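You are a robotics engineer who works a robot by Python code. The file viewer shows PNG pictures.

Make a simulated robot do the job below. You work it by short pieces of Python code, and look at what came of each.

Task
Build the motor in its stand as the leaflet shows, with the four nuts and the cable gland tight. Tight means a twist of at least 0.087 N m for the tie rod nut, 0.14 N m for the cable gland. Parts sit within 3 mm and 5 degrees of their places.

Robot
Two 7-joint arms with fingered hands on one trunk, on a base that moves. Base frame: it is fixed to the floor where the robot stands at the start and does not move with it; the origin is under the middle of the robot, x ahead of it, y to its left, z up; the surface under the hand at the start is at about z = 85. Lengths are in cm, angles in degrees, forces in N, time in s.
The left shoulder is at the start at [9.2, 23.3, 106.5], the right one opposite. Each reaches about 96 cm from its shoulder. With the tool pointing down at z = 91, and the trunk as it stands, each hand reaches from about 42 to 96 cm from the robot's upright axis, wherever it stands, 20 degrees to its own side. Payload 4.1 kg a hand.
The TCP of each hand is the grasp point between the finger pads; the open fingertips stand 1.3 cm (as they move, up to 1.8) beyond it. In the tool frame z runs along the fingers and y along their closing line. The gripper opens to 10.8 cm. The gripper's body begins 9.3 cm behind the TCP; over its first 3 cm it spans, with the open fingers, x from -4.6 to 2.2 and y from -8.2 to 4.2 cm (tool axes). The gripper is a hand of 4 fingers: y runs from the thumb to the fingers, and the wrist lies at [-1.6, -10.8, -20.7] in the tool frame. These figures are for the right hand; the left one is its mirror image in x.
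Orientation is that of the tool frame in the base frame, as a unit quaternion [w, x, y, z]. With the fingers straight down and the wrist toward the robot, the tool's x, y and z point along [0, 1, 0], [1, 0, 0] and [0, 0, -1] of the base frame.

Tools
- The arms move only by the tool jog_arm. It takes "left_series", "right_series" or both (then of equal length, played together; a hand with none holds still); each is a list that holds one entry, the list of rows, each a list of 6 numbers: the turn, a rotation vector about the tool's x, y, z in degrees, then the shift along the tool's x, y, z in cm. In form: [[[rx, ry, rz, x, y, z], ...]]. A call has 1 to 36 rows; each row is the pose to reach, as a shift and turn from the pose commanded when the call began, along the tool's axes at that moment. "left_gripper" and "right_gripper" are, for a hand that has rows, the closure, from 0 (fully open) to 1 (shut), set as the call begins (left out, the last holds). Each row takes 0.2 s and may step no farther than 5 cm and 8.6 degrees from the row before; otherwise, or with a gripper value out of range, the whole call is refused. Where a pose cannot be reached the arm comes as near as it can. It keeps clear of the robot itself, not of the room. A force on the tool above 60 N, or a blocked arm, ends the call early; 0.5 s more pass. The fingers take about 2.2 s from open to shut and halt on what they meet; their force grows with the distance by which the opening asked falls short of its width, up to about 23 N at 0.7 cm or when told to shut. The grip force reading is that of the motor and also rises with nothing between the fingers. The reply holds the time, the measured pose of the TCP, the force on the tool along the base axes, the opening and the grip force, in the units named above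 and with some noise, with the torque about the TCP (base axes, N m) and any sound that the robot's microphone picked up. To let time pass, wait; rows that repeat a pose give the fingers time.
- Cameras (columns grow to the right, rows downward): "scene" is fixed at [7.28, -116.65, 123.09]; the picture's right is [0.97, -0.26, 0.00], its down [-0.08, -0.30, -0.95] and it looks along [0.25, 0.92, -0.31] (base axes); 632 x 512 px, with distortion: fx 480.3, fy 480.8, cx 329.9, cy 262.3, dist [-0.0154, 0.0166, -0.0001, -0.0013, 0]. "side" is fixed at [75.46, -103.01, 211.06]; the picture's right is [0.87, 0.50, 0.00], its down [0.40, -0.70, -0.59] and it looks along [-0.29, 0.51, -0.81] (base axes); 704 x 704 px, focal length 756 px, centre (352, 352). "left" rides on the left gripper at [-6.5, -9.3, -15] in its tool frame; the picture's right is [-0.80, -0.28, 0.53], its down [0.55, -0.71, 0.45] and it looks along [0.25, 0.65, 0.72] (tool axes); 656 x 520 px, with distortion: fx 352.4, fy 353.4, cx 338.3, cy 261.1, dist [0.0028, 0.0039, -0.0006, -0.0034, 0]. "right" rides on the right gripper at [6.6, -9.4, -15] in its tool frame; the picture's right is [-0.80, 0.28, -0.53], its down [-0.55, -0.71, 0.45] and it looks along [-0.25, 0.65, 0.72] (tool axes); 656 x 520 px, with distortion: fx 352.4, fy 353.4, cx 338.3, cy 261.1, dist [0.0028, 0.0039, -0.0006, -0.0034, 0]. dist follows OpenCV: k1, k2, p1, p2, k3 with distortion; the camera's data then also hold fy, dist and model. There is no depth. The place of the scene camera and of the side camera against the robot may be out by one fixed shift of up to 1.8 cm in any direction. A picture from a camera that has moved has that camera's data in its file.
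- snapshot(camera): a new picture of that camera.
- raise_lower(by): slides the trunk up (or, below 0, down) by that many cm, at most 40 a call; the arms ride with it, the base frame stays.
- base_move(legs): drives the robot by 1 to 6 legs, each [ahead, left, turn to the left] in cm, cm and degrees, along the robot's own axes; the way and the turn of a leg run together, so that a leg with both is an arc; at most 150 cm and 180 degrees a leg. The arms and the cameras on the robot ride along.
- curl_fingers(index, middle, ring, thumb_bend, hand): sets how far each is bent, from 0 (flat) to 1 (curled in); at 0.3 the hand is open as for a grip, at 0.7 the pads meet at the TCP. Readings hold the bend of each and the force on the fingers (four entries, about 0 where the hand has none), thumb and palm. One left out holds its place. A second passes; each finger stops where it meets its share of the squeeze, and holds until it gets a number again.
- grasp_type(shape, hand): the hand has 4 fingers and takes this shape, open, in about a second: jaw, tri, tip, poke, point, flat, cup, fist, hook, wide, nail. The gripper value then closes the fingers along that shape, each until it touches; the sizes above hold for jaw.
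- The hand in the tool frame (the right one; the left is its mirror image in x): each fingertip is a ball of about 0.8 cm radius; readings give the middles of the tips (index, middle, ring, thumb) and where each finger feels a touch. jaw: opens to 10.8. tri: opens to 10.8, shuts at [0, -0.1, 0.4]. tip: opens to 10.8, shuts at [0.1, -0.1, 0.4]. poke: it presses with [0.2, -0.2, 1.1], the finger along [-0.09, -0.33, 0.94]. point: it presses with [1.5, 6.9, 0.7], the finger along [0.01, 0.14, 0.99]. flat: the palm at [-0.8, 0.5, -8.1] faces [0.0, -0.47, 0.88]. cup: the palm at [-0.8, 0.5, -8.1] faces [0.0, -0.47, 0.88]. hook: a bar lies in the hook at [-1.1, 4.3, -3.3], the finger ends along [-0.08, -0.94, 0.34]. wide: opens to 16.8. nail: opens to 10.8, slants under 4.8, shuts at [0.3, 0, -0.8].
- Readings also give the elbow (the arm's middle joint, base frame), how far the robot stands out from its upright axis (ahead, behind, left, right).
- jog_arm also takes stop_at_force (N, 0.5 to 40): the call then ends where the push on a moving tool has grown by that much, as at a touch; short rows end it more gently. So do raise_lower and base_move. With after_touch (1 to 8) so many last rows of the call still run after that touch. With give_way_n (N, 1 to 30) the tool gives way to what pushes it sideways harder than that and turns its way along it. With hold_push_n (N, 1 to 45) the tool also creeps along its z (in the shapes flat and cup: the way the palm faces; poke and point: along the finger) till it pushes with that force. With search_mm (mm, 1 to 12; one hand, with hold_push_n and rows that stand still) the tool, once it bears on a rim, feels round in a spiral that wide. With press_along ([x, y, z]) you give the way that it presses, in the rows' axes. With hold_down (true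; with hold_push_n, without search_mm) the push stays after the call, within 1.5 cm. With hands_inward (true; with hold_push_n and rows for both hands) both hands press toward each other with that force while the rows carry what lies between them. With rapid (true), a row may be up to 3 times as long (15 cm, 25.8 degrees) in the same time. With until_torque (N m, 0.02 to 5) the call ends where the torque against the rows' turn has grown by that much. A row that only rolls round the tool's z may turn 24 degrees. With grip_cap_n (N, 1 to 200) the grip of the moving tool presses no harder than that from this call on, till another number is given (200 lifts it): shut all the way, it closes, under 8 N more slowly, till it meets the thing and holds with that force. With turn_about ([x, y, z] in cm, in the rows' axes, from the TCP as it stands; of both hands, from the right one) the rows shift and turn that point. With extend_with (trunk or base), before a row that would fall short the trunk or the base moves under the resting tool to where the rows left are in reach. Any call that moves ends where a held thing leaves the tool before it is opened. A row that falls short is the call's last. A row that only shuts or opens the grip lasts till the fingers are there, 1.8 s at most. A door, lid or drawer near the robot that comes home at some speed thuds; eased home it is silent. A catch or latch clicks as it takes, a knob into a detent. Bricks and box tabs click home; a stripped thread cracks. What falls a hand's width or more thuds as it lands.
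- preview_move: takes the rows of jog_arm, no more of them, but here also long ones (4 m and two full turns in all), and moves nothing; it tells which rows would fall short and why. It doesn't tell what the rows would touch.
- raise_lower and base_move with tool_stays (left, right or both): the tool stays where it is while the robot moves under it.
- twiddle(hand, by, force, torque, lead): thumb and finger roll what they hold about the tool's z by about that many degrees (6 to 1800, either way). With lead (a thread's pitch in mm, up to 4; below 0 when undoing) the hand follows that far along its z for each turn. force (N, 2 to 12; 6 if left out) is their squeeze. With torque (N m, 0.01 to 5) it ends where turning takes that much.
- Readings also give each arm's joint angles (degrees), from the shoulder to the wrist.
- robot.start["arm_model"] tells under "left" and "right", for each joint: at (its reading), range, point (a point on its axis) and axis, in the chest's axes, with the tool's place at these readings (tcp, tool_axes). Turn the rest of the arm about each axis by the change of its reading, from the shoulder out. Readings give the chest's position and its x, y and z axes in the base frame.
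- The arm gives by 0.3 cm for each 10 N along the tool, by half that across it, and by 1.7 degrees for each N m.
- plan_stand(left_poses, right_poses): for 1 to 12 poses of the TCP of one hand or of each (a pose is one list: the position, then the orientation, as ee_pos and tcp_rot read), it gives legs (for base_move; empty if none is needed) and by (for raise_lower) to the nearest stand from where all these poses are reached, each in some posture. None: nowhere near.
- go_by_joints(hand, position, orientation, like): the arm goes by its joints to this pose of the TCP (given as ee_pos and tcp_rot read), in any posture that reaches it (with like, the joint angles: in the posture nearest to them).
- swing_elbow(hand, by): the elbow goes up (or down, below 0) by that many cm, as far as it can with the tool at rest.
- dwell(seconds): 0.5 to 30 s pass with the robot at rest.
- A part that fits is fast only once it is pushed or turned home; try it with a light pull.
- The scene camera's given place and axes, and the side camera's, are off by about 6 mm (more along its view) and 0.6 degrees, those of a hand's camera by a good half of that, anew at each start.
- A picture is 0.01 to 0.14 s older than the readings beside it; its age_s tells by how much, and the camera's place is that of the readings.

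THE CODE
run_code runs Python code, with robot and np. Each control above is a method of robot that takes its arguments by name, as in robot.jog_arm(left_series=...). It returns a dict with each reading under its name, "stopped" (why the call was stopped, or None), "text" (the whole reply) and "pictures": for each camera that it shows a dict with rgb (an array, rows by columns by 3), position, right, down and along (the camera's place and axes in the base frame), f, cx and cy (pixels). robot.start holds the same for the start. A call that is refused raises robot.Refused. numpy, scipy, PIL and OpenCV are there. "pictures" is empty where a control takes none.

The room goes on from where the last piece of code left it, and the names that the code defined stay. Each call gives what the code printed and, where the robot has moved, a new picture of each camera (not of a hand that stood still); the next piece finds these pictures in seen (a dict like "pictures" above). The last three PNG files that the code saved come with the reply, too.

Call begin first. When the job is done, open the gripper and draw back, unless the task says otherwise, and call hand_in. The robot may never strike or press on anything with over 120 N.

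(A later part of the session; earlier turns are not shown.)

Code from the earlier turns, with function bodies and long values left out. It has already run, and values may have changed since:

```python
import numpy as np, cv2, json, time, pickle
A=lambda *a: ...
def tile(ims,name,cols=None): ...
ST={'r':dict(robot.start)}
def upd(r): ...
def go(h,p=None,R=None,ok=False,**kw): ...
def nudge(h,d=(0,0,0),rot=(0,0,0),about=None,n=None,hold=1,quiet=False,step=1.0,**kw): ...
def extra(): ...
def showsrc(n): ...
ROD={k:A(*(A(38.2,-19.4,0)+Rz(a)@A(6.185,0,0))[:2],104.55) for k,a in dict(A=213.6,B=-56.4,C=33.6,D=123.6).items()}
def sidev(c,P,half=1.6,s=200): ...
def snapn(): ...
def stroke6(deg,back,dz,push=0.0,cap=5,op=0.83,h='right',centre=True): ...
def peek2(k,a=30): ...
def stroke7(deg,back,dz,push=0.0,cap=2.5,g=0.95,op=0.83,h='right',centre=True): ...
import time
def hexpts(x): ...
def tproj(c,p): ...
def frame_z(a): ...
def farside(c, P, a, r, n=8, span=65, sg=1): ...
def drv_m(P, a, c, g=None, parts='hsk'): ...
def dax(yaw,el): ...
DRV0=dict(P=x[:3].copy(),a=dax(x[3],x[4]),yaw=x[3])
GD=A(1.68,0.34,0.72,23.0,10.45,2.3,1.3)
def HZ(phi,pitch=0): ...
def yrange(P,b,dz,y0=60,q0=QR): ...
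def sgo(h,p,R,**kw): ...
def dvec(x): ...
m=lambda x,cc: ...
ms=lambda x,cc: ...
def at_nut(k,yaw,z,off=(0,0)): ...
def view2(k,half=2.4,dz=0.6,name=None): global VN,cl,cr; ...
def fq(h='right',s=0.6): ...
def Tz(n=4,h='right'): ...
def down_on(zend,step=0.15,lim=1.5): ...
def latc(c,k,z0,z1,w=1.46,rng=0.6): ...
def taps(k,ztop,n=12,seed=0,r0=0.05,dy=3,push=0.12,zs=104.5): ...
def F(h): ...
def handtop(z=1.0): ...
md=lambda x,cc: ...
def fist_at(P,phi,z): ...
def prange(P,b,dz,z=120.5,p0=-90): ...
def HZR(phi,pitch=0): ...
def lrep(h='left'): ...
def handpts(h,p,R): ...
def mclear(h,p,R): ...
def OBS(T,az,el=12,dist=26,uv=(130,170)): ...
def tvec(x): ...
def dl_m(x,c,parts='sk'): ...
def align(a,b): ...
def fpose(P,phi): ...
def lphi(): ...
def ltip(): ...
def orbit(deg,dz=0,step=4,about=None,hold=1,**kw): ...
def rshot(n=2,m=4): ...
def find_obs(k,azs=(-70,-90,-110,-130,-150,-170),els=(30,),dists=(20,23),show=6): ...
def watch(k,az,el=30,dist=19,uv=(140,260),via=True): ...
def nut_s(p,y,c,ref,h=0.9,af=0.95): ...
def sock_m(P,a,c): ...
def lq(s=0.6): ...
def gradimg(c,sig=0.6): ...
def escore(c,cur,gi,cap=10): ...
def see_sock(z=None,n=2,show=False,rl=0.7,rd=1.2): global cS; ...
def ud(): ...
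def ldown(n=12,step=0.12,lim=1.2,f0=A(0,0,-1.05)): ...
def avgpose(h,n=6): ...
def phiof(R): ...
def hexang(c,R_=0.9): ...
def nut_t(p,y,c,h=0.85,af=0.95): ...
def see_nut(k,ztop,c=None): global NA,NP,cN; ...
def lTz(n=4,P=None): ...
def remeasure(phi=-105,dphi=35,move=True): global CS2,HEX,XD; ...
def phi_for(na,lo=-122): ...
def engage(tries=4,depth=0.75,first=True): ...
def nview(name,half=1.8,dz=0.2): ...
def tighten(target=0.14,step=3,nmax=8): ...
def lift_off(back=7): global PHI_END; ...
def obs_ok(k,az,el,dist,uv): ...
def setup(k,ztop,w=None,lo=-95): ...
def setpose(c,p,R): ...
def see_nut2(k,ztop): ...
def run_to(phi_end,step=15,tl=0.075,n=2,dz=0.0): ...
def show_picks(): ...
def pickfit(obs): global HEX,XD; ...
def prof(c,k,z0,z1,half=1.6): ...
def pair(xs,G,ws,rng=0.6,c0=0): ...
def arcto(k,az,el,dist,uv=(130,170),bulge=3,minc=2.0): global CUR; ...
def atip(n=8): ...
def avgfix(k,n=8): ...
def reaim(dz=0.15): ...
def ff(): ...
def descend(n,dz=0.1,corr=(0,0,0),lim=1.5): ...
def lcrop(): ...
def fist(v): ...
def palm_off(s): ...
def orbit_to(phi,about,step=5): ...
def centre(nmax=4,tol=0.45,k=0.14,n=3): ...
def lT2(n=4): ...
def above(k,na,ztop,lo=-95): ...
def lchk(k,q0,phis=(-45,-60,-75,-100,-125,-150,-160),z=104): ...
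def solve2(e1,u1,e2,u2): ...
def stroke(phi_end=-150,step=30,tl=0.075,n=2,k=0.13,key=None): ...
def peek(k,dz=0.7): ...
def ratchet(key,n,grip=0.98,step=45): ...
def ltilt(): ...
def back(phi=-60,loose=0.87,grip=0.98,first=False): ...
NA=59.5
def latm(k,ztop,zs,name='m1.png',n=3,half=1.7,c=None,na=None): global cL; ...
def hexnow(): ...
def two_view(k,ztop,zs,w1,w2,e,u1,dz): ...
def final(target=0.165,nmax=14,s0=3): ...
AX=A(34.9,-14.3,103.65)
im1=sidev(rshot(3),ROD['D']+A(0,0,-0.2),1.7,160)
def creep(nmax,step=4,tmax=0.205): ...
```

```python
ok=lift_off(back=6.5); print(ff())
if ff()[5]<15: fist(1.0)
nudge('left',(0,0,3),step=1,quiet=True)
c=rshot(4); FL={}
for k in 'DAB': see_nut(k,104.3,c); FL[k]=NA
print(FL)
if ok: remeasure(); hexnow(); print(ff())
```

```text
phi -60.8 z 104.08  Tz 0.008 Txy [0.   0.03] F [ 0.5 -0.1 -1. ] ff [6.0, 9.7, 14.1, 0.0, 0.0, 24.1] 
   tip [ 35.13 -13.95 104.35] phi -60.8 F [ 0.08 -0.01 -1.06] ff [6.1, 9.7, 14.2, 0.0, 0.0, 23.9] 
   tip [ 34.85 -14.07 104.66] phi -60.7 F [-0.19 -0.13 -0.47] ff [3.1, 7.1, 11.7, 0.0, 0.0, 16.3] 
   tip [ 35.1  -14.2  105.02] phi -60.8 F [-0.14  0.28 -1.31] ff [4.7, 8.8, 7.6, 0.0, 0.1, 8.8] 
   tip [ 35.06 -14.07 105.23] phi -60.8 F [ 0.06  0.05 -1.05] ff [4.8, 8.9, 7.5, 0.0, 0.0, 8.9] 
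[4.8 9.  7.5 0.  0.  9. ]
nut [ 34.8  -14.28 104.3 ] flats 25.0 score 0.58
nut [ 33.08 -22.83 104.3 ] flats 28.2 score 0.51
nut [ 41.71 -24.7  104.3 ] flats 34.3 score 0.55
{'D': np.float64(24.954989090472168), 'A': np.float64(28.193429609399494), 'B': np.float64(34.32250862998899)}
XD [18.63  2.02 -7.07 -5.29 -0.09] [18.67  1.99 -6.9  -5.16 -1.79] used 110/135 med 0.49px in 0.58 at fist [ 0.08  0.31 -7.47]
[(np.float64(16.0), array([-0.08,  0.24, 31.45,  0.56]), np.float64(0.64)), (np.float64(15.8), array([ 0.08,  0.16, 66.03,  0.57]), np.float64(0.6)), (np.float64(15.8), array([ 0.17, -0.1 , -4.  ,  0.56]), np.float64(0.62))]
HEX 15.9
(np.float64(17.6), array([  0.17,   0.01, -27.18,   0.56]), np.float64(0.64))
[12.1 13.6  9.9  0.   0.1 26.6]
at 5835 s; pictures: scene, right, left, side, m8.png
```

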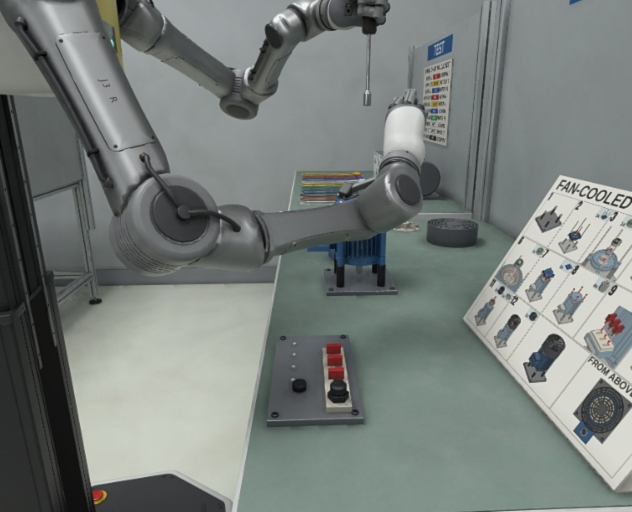

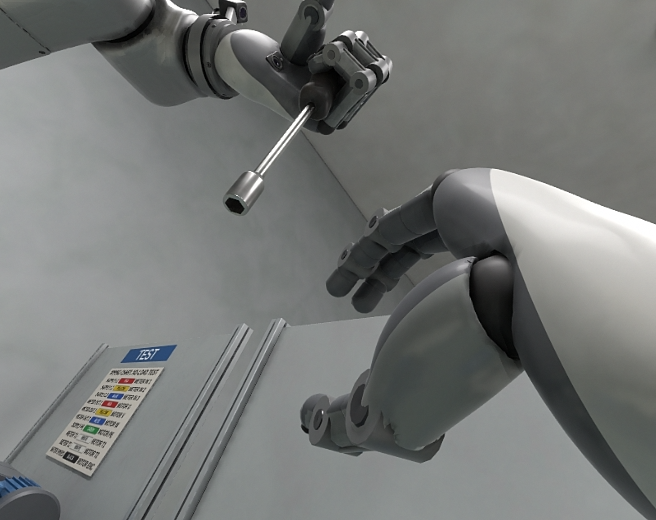

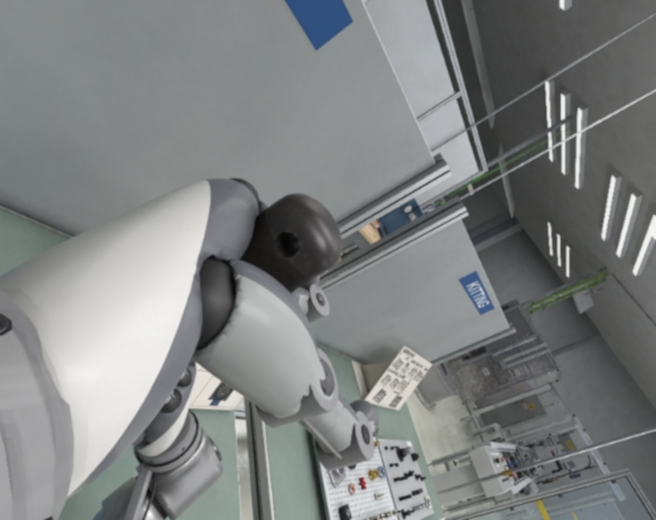

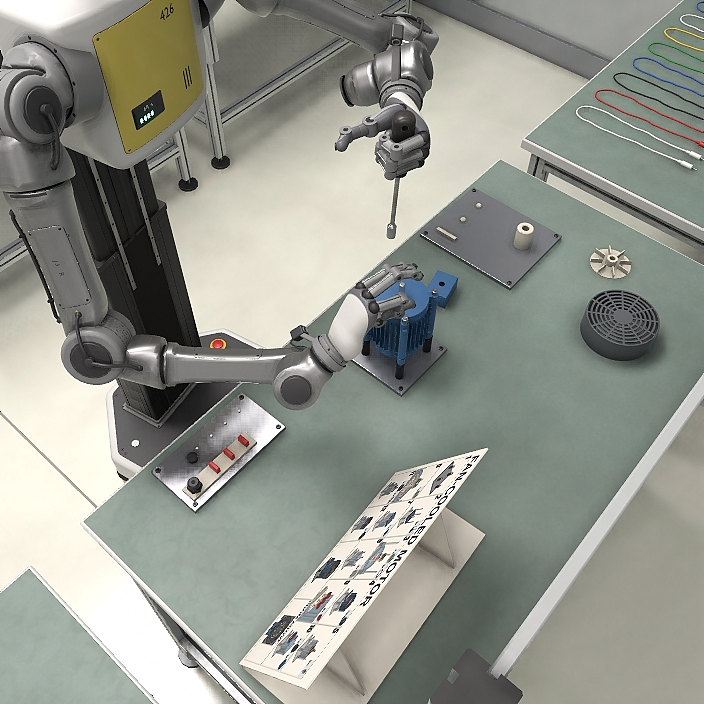

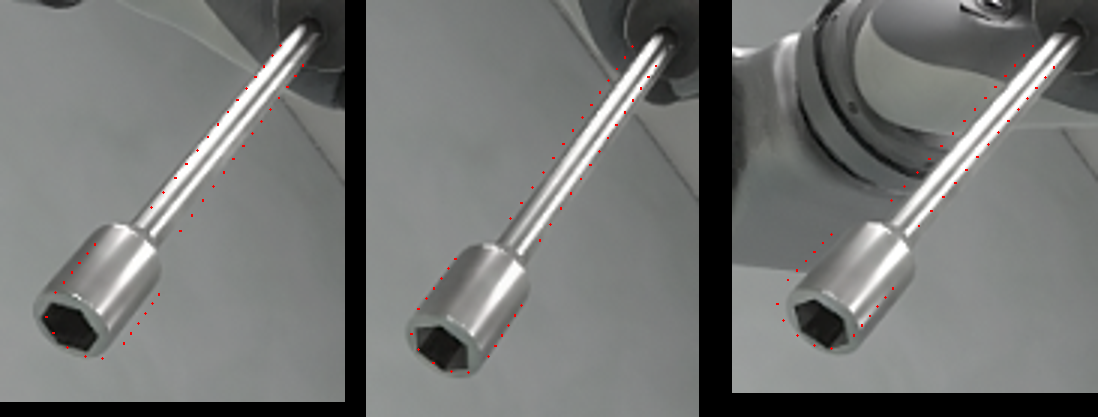

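```python
HEX=16.5
nudge('right',(0,-6,0),step=2,quiet=True)
w=(-105,18,23,(130,170)); watch('A',*w); CUR=['A',*w]
c=rshot(4); c=setpose(c,*avgpose('right',3))
for k in 'DBCA': see_nut(k,104.3,c); print(k,np.degrees(np.arctan2(*(c['position']-ROD[k])[[1,0]])).round(1))
tile([sidev(c,ROD[k]+A(0,0,-0.5),1.0,200) for k in 'ABCD'],'m2.png'); time.sleep(0.3)
```

```text
obs [ 41.5 -34.6 104.7] (4.0, 101.9, 115.5)
  q [30.0, 52.3, -61.9, 96.8, -18.2, 6.9, 69.7] {'rotor': 70.4, 'rods': 22.1, 'leaf': 24.2, 'lid': 46.3, 'bench': 20.0}
nut [ 35.02 -13.68 104.3 ] flats 27.8 score 0.55
D -104.1
nut [ 41.91 -24.45 104.3 ] flats 24.5 score 0.47
B -126.6
nut [ 43.55 -15.55 104.3 ] flats 29.1 score 0.59
C -119.9
nut [ 33.22 -22.44 104.3 ] flats 39.4 score 0.47
A -105.2
at 5843 s; pictures: scene, right, side, m2.png
```

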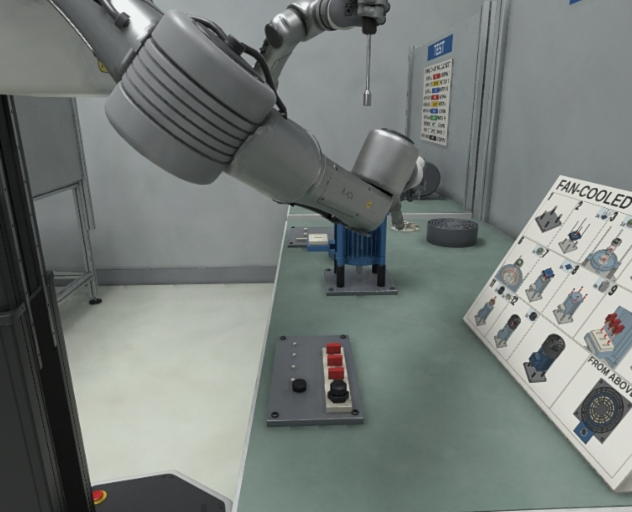

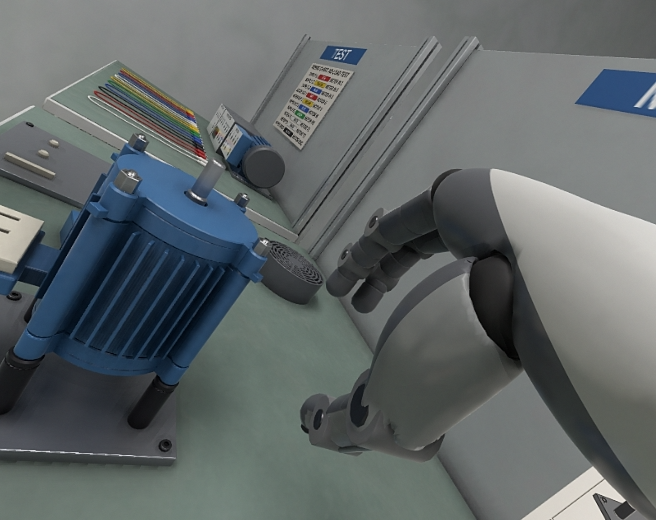

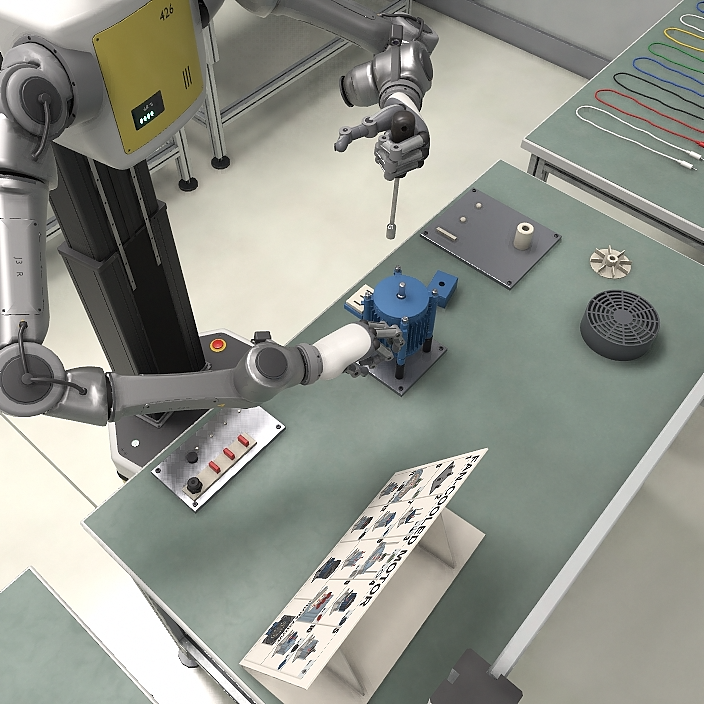

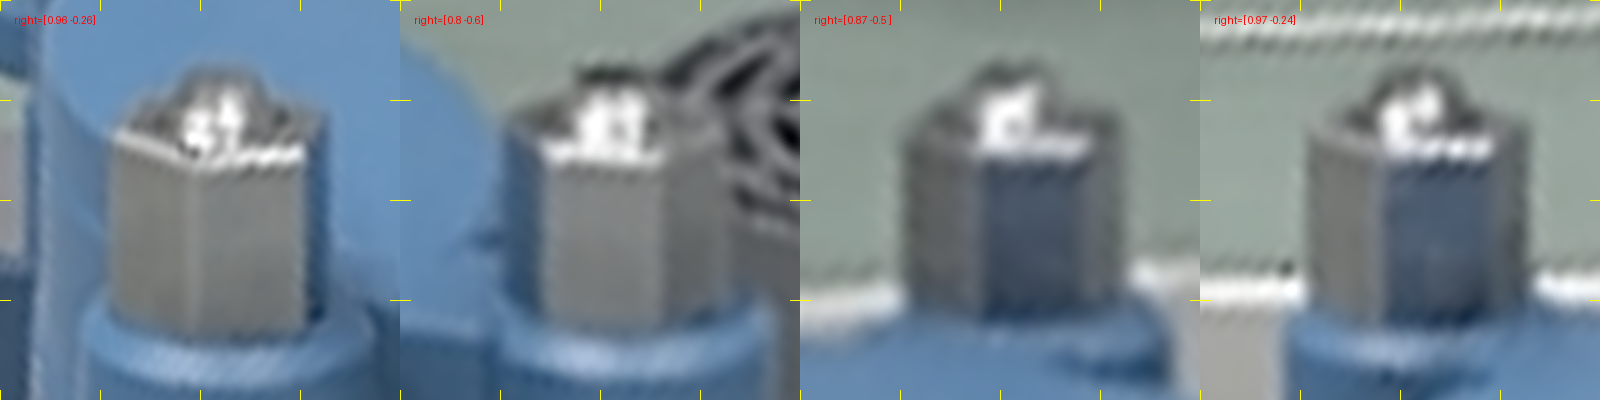

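```python
NA=32.5
e,u1,_=above('A',NA,104.3,lo=-125); print(ff())
if abs(e)<0.9: res=two_view('A',104.3,104.95,(-105,18,23),(-168,18,21,(130,190)),e,u1,105.1-ltip()[2])
```

```text
phi -104.0
[26.8, 37.8, -51.8, 126.0, 30.3, -20.1, 107.8] [7.16, 20.58, 116.29] [11.7, 13.9, 9.8, 0.1, 0.0, 26.3]
  nut -0.010 (flats 33.5)  sock 0.265 (w 1.47)  off 0.275 u [ 0.96 -0.27] tip [ 33.18 -22.78 105.74] phi -103.8
[11.7 13.9  9.6  0.1  0.  26.2]
  nut -0.010 (flats 33.5)  sock -0.025 (w 1.49)  off -0.015 u [ 0.96 -0.27] tip [ 33.12 -22.64 105.25] phi -103.8
  clear [6.2, 7.8, 8.3, 7.9, 7.1] driver [11.9, 12.2, 11.9, 11.1, 10.2]
  q [1.6, 27.5, -58.6, 119.9, -55.5, -71.3, 77.3] [-9.74, -62.3, 108.22] 
  nut -0.075 (flats 37.5)  sock -0.085 (w 1.47)  off -0.010 u [ 0.21 -0.98] tip [ 32.92 -22.78 105.03] phi -103.8
  nut -0.075 (flats 37.5)  sock -0.065 (w 1.47)  off 0.010 u [ 0.21 -0.98] tip [ 33.07 -22.58 105.08] phi -103.8
  clear [7.9, 8.3, 7.8, 6.2, 4.0] driver [11.1, 12.0, 12.3, 12.0, 11.4]
  q [30.4, 52.7, -62.0, 96.6, -18.6, 7.2, 71.0] [6.23, -74.37, 123.14] 
  nut 0.030 (flats 33.5)  sock 0.055 (w 1.49)  off 0.025 u [ 0.97 -0.26] tip [ 33.01 -22.84 105.07] phi -103.8
[11.6 13.8  9.7  0.   0.  26.2]
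at 5868 s; pictures: scene, left, side, m1.png
```

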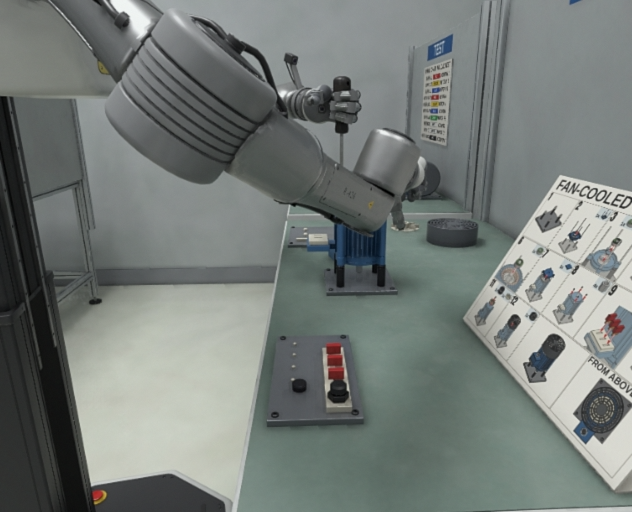

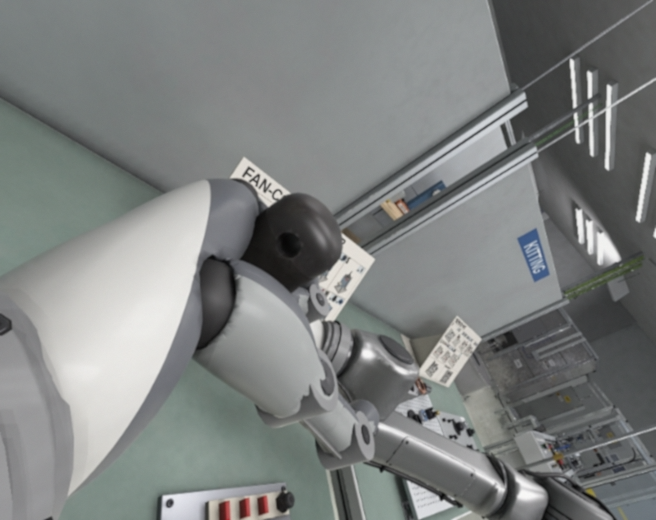

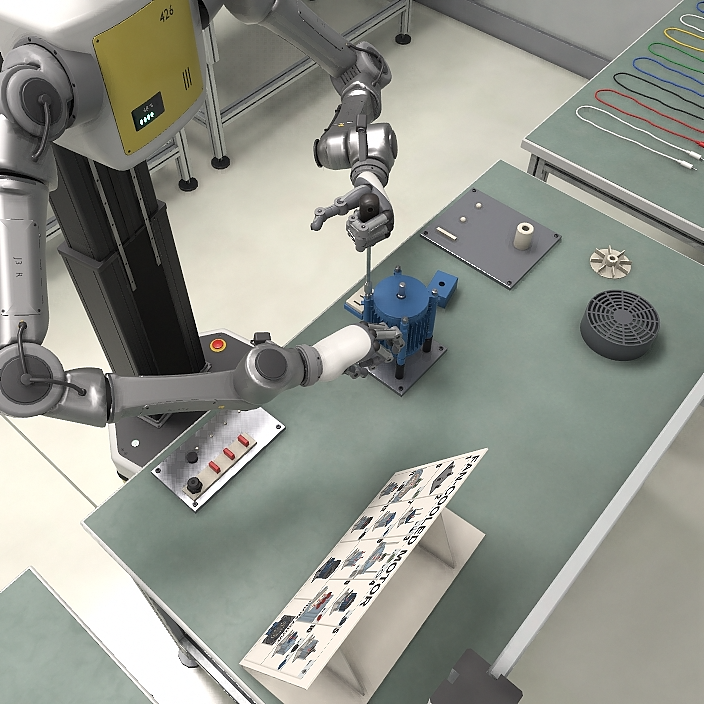

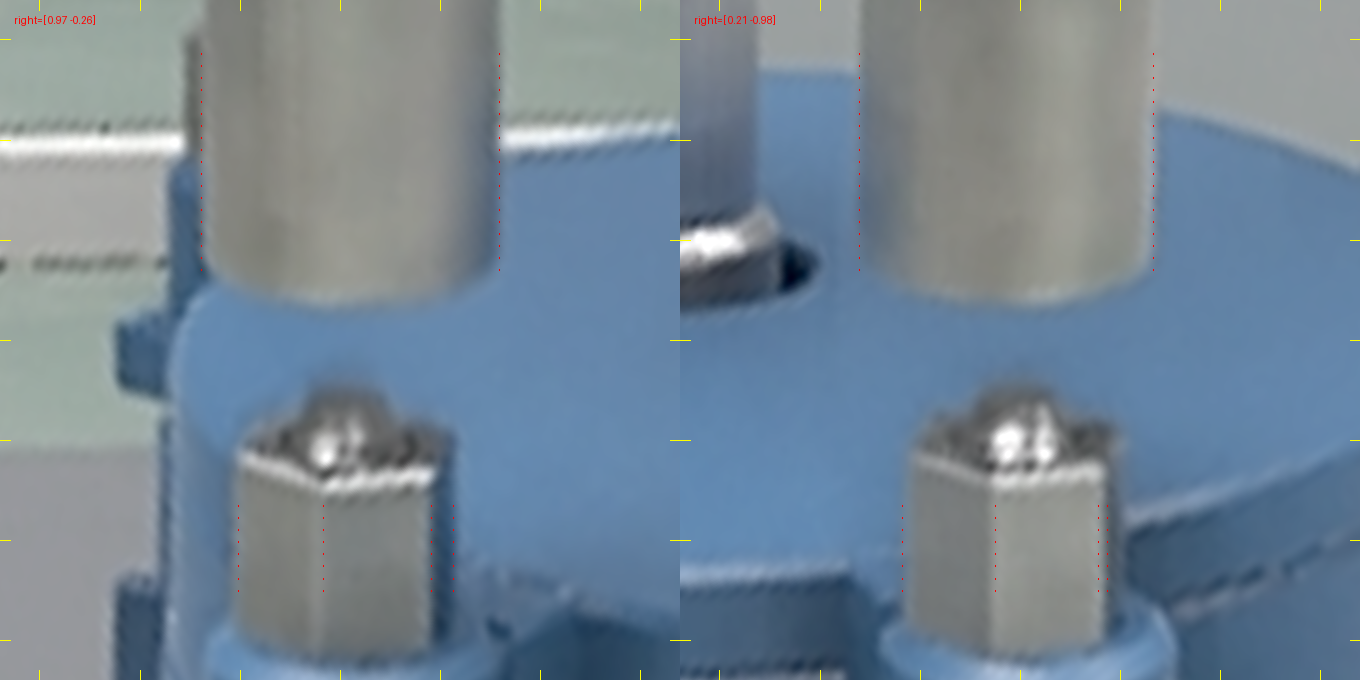

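```python
u1,u2=res[1],res[3]
ok=descend(1,0.3,corr=solve2(0.025,u1,-0.053,u2)); ok=descend(1,0.3); e1,u1,im1=latm('A',104.3,104.65,name=None)
if ok and abs(e1)<0.06: ok=descend(9,0.1,corr=solve2(e1*0.8,u1,0,u2))
tile([im1,sidev(rshot(3),ROD['A']+A(0,0,-0.2),1.7,200)],'m1.png'); time.sleep(0.3)
```

```text
tip [ 33.   -22.64 104.83] phi -103.8 F [ 0.32  0.14 -0.97] ff [11.6, 13.8, 9.7, 0.0, 0.0, 26.2] 
   tip [ 33.02 -22.79 104.55] phi -103.8 F [-0.04 -0.12 -1.12] ff [11.7, 13.8, 9.6, 0.1, 0.0, 26.2] 
  nut 0.030 (flats 33.5)  sock 0.050 (w 1.48)  off 0.020 u [ 0.97 -0.26] tip [ 33.02 -22.79 104.54] phi -103.8
   tip [ 32.84 -22.62 104.44] phi -103.8 F [ 0.39  0.03 -1.02] ff [11.7, 13.8, 9.7, 0.1, 0.0, 26.3] 
   tip [ 32.95 -22.65 104.27] phi -103.8 F [ 0.04  0.33 -0.86] ff [11.7, 13.9, 9.7, 0.0, 0.0, 26.2] 
   tip [ 33.03 -22.58 104.29] phi -103.9 F [ 0.58  0.65 -0.16] ff [11.6, 13.8, 9.7, 0.0, 0.1, 26.1] 
   tip [ 32.82 -22.5  104.38] phi -103.7 F [ 0.24 -0.33  2.69] ff [11.3, 13.7, 10.3, 0.0, 0.1, 26.3] 
touch 0.6
at 5879 s; pictures: scene, left, side, m1.png
```

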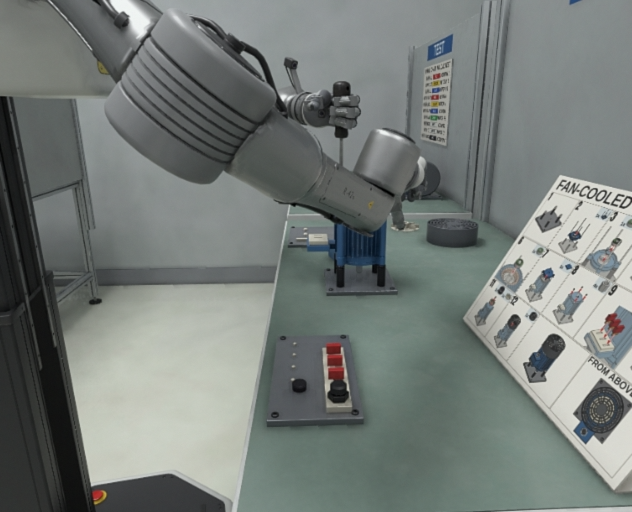

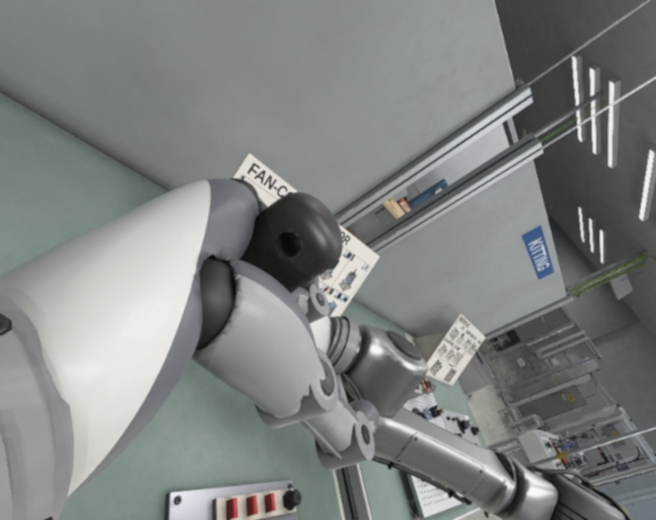

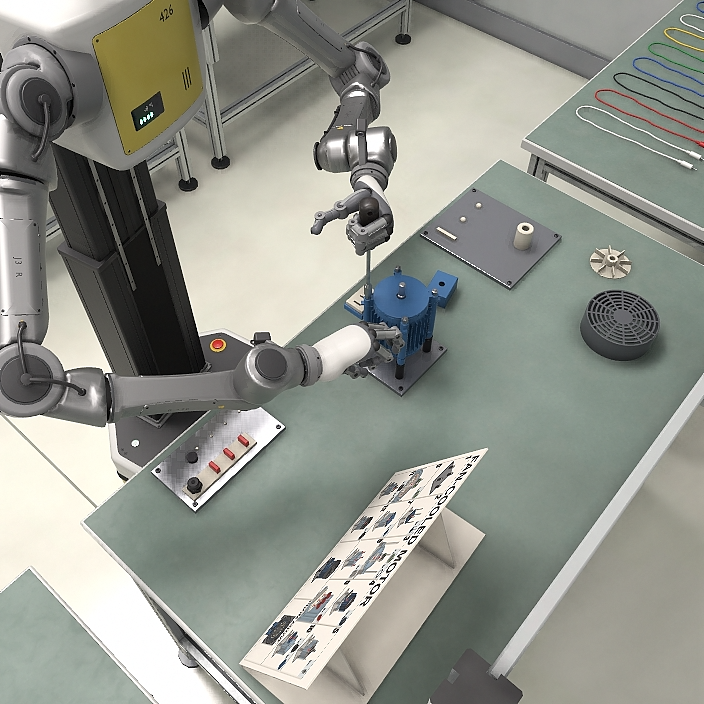

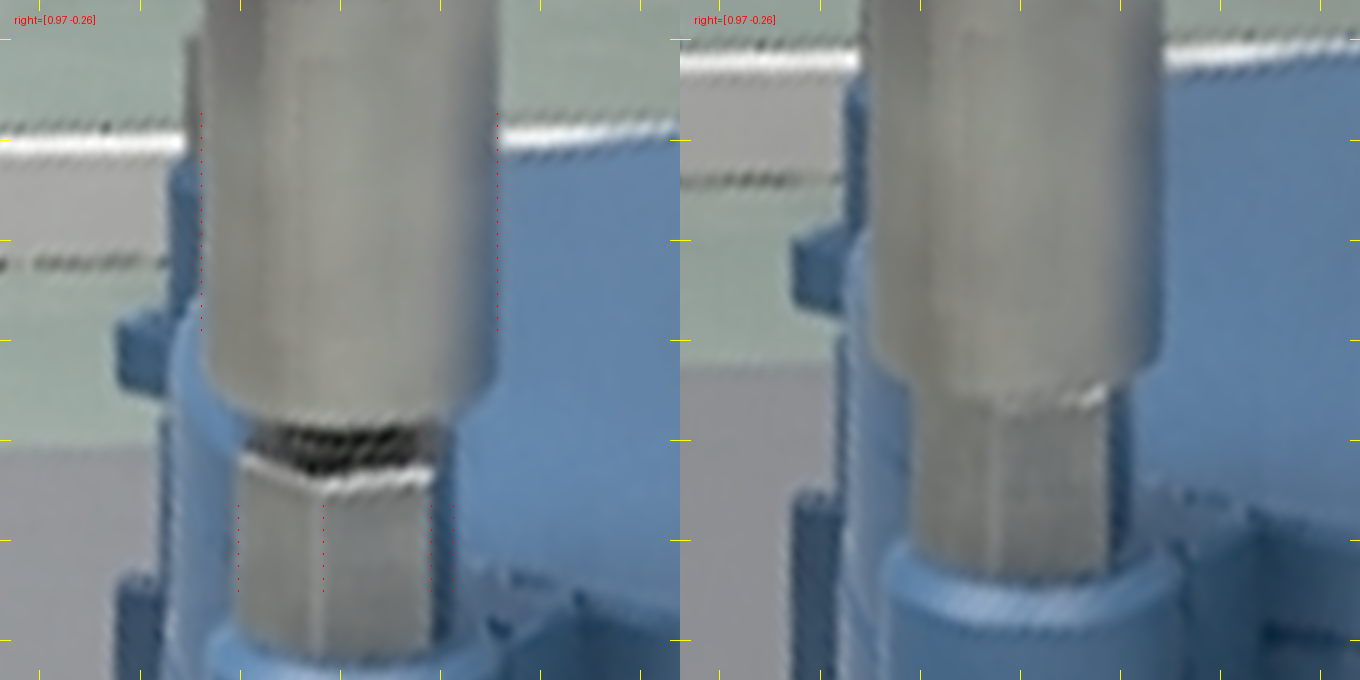

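```python
d1=A(0.26,0.97,0)
nudge('left',(0,0,0.3),n=2,quiet=True); nudge('left',-0.055*d1+0.015*u1,n=1,quiet=True); reaim(0.1); e1,u1,im1=latm('A',104.3,104.55,name=None)
ok=descend(8,0.1,corr=e1*-0.8*u1)
tile([im1,sidev(rshot(3),ROD['A']+A(0,0,-0.2),1.7,200)],'m1.png'); time.sleep(0.3)
```

```text
nut 0.020 (flats 33.5)  sock 0.015 (w 1.49)  off -0.005 u [ 0.97 -0.26] tip [ 32.98 -22.69 104.43] phi -103.8
   tip [ 33.08 -22.7  104.25] phi -103.8 F [-0.32 -0.15 -1.32] ff [11.7, 13.8, 9.8, 0.1, 0.1, 26.3] 
   tip [ 33.03 -22.71 104.23] phi -103.8 F [-0.06 -0.12 -1.09] ff [11.8, 13.6, 9.9, 0.0, 0.1, 26.2] 
   tip [ 33.03 -22.7  104.06] phi -103.8 F [-0.19 -0.28 -1.26] ff [11.9, 13.6, 9.9, 0.0, 0.1, 26.2] 
   tip [ 32.98 -22.61 104.02] phi -103.8 F [ 0.18 -0.17 -1.2 ] ff [11.6, 13.8, 9.9, 0.0, 0.0, 26.2] 
   tip [ 32.98 -22.61 104.03] phi -103.8 F [-0.08  0.03 -1.2 ] ff [11.6, 13.7, 9.9, 0.0, 0.1, 26.2] 
   tip [ 32.98 -22.64 103.78] phi -103.8 F [-0.02 -0.19 -1.07] ff [11.8, 13.8, 9.8, 0.0, 0.0, 26.2] 
   tip [ 32.96 -22.63 103.71] phi -103.8 F [ 0.1  -0.2  -0.88] ff [11.5, 13.8, 9.9, 0.0, 0.0, 26.3] 
   tip [ 32.99 -22.77 103.64] phi -103.8 F [-0.12 -0.24 -1.1 ] ff [11.5, 13.8, 9.9, 0.1, 0.0, 26.2]
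at 5893 s; pictures: scene, left, side, m1.png
```

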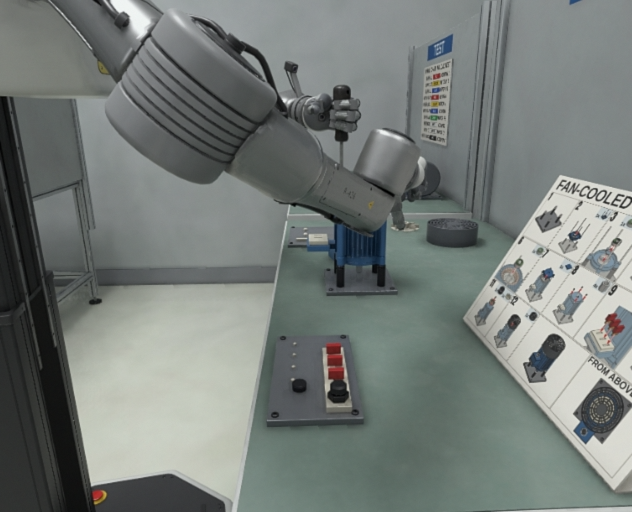

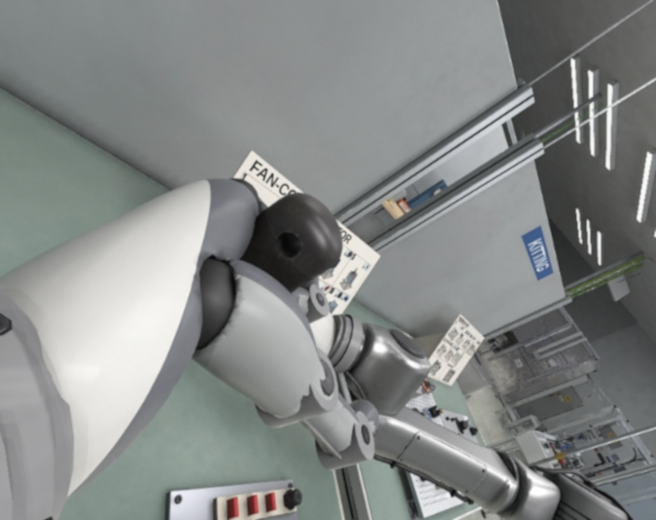

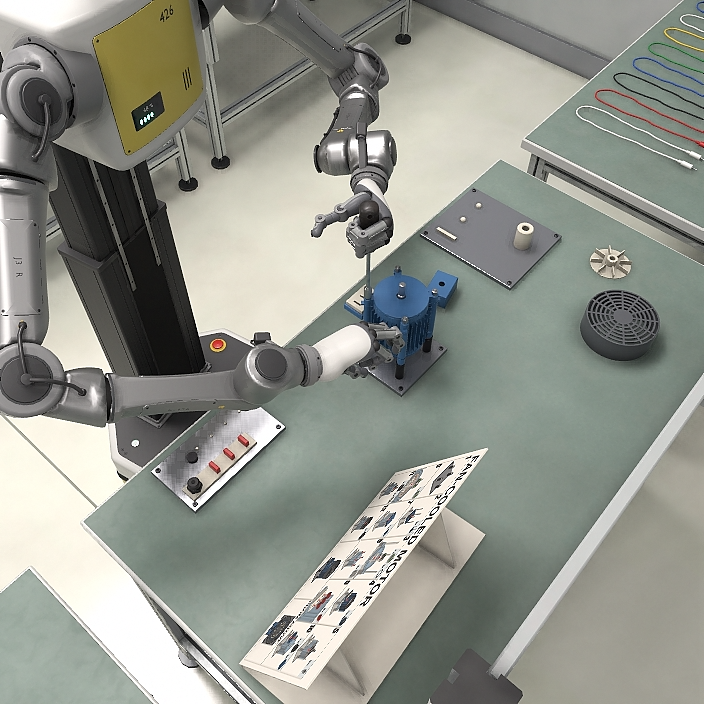

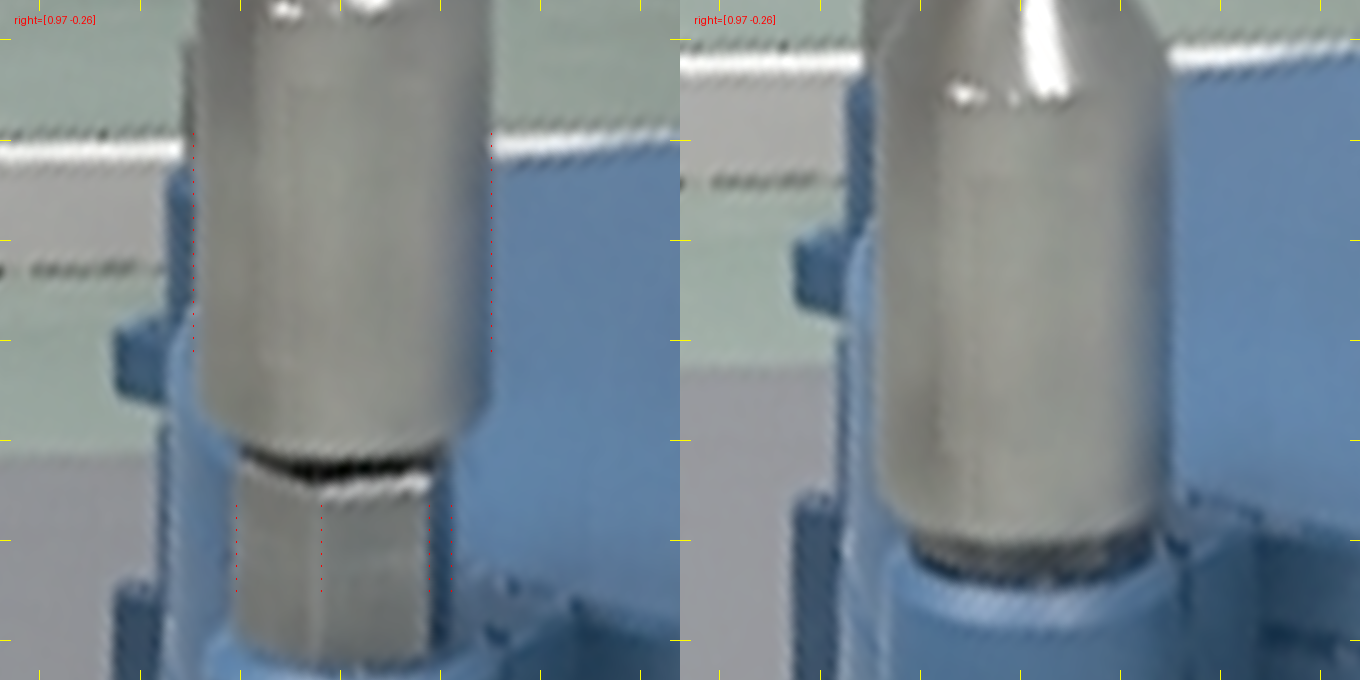

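```python
AX=A(33.0,-22.68,103.8)
h=creep(14,step=2.5,tmax=0.195); tile([sidev(rshot(3),ROD['A']+A(0,0,-0.2),1.7,160),lcrop()],'m2.png'); time.sleep(0.3)
```

```text
phi -105.9 tip [ 32.98 -22.76 103.61] Tz -0.015 Txy [-0.03  0.01] F [-0.   0.3 -1.2] ff [11.8, 13.7, 9.8, 0.1, 0.1, 26.2] 
   phi -108.6 tip [ 32.97 -22.61 103.48] Tz -0.004 Txy [ 0.04 -0.03] F [-0.3 -0.2 -1.1] ff [11.6, 13.8, 10.0, 0.1, 0.0, 26.4] 
   phi -111.3 tip [ 32.86 -22.78 103.61] Tz 0.009 Txy [-0. -0.] F [ 0.4  0.2 -1.4] ff [12.0, 13.7, 10.0, 0.0, 0.1, 26.0] 
   phi -113.9 tip [ 33.01 -22.83 103.59] Tz 0.113 Txy [-0.1   0.06] F [ 0.5  0.8 -0.4] ff [11.4, 14.0, 9.8, 0.0, 0.1, 25.4] 
   phi -115.1 tip [ 32.88 -22.79 103.63] Tz 0.142 Txy [-0.12  0.01] F [ 0.1  0.8 -0.2] ff [10.8, 14.2, 7.9, 0.0, 0.0, 25.0] 
   phi -117.8 tip [ 33.06 -22.64 103.56] Tz 0.174 Txy [-0.08  0.01] F [ 0.1  0.7 -0.5] ff [10.8, 14.1, 7.7, 0.0, 0.0, 25.0] 
   phi -120.2 tip [ 33.04 -22.73 103.58] Tz 0.167 Txy [-0.17  0.06] F [ 0.2  1.2 -0.7] ff [10.9, 14.2, 7.8, 0.0, 0.0, 25.1] 
   phi -122.9 tip [ 33.04 -22.55 103.51] Tz 0.173 Txy [-0.13  0.06] F [-0.1  0.6 -2. ] ff [10.7, 14.1, 8.3, 0.1, 0.0, 24.9] 
   phi -125.4 tip [ 33.12 -22.62 103.6 ] Tz 0.211 Txy [-0.15  0.14] F [ 0.4  0.7 -0.2] ff [10.9, 13.8, 7.9, 0.0, 0.0, 24.8] 
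   phi -125.4 tip [ 33.12 -22.62 103.6 ] Tz 0.194 Txy [-0.17  0.1 ] F [ 0.3  0.9 -0.3] ff [10.8, 13.9, 8.0, 0.0, 0.0, 24.7] 
[-0.01 -0.    0.01  0.11  0.14  0.17  0.17  0.17  0.2 ]
at 5922 s; pictures: scene, left, side, m2.png
```

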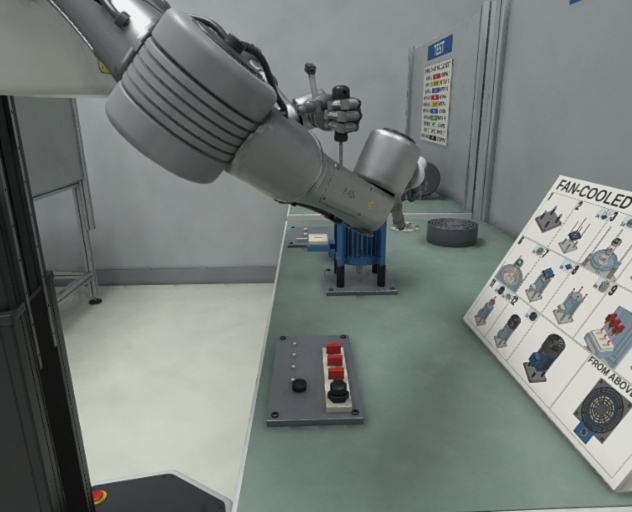

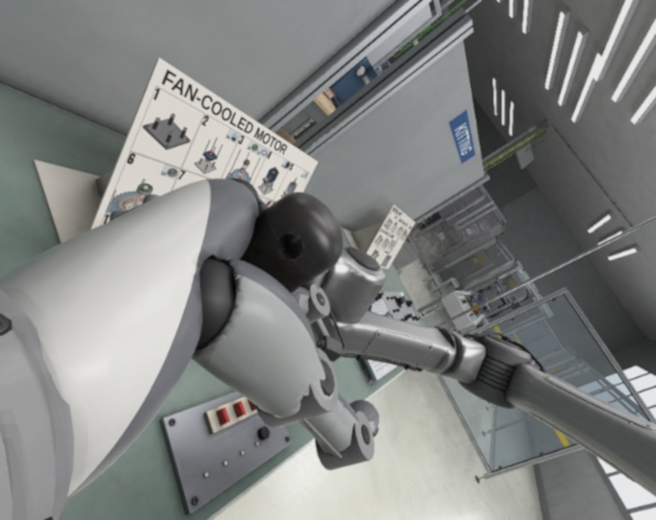

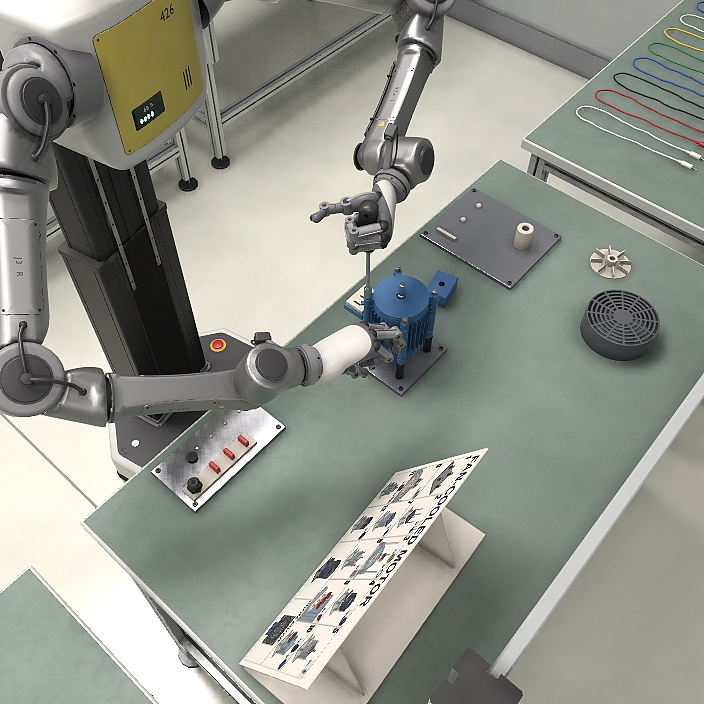

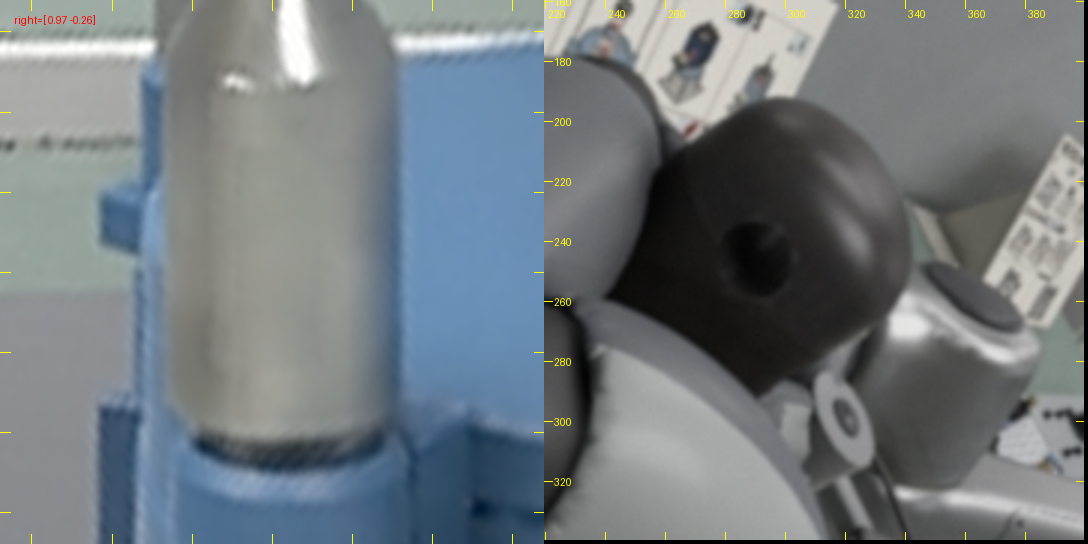

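```python
ok=lift_off(back=6.5); print(ff())
if ff()[5]<15: fist(1.0)
nudge('left',(0,0,8),step=1.5,quiet=True)
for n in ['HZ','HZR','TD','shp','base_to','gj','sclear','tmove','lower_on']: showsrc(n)
print(DRV0,GD)
```

```text
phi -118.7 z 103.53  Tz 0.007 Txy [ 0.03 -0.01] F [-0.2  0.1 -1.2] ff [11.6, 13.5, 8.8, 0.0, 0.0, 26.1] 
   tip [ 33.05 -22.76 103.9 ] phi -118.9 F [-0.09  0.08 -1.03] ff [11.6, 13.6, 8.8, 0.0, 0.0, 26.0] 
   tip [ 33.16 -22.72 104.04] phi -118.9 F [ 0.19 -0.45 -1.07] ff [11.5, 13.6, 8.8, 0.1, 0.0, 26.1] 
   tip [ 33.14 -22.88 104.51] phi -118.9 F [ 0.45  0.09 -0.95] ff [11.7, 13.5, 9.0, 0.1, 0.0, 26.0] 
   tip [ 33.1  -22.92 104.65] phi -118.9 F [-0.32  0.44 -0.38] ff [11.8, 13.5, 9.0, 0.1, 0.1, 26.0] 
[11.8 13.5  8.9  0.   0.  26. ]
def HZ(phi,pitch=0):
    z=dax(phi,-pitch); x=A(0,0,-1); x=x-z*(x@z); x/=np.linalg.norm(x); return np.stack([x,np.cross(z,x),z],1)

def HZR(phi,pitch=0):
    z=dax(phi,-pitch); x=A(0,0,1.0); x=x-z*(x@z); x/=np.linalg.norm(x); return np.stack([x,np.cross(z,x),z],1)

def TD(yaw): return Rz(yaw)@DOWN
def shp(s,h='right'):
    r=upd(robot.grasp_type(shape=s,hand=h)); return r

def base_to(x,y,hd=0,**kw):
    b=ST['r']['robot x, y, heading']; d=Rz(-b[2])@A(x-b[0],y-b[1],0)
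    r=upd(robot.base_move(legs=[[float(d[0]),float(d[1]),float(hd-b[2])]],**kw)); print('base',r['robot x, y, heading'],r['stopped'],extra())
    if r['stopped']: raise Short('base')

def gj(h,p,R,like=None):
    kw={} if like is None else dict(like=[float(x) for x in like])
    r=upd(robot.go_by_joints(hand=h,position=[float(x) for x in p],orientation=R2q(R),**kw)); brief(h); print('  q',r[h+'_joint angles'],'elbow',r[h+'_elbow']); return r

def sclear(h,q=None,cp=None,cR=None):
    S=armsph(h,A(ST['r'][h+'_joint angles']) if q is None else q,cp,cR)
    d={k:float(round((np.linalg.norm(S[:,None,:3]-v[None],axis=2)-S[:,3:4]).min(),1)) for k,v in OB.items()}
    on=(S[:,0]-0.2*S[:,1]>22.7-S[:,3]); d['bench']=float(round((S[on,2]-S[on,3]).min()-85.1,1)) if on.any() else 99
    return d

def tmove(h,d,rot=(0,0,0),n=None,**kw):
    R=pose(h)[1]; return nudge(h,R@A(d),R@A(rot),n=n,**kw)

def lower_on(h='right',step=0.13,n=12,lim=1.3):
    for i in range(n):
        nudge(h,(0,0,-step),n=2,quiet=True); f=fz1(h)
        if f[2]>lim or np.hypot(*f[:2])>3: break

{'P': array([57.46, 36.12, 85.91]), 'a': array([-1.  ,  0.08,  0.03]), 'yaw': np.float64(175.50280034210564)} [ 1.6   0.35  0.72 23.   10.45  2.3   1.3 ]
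at 5933 s; pictures: scene, left, side
```

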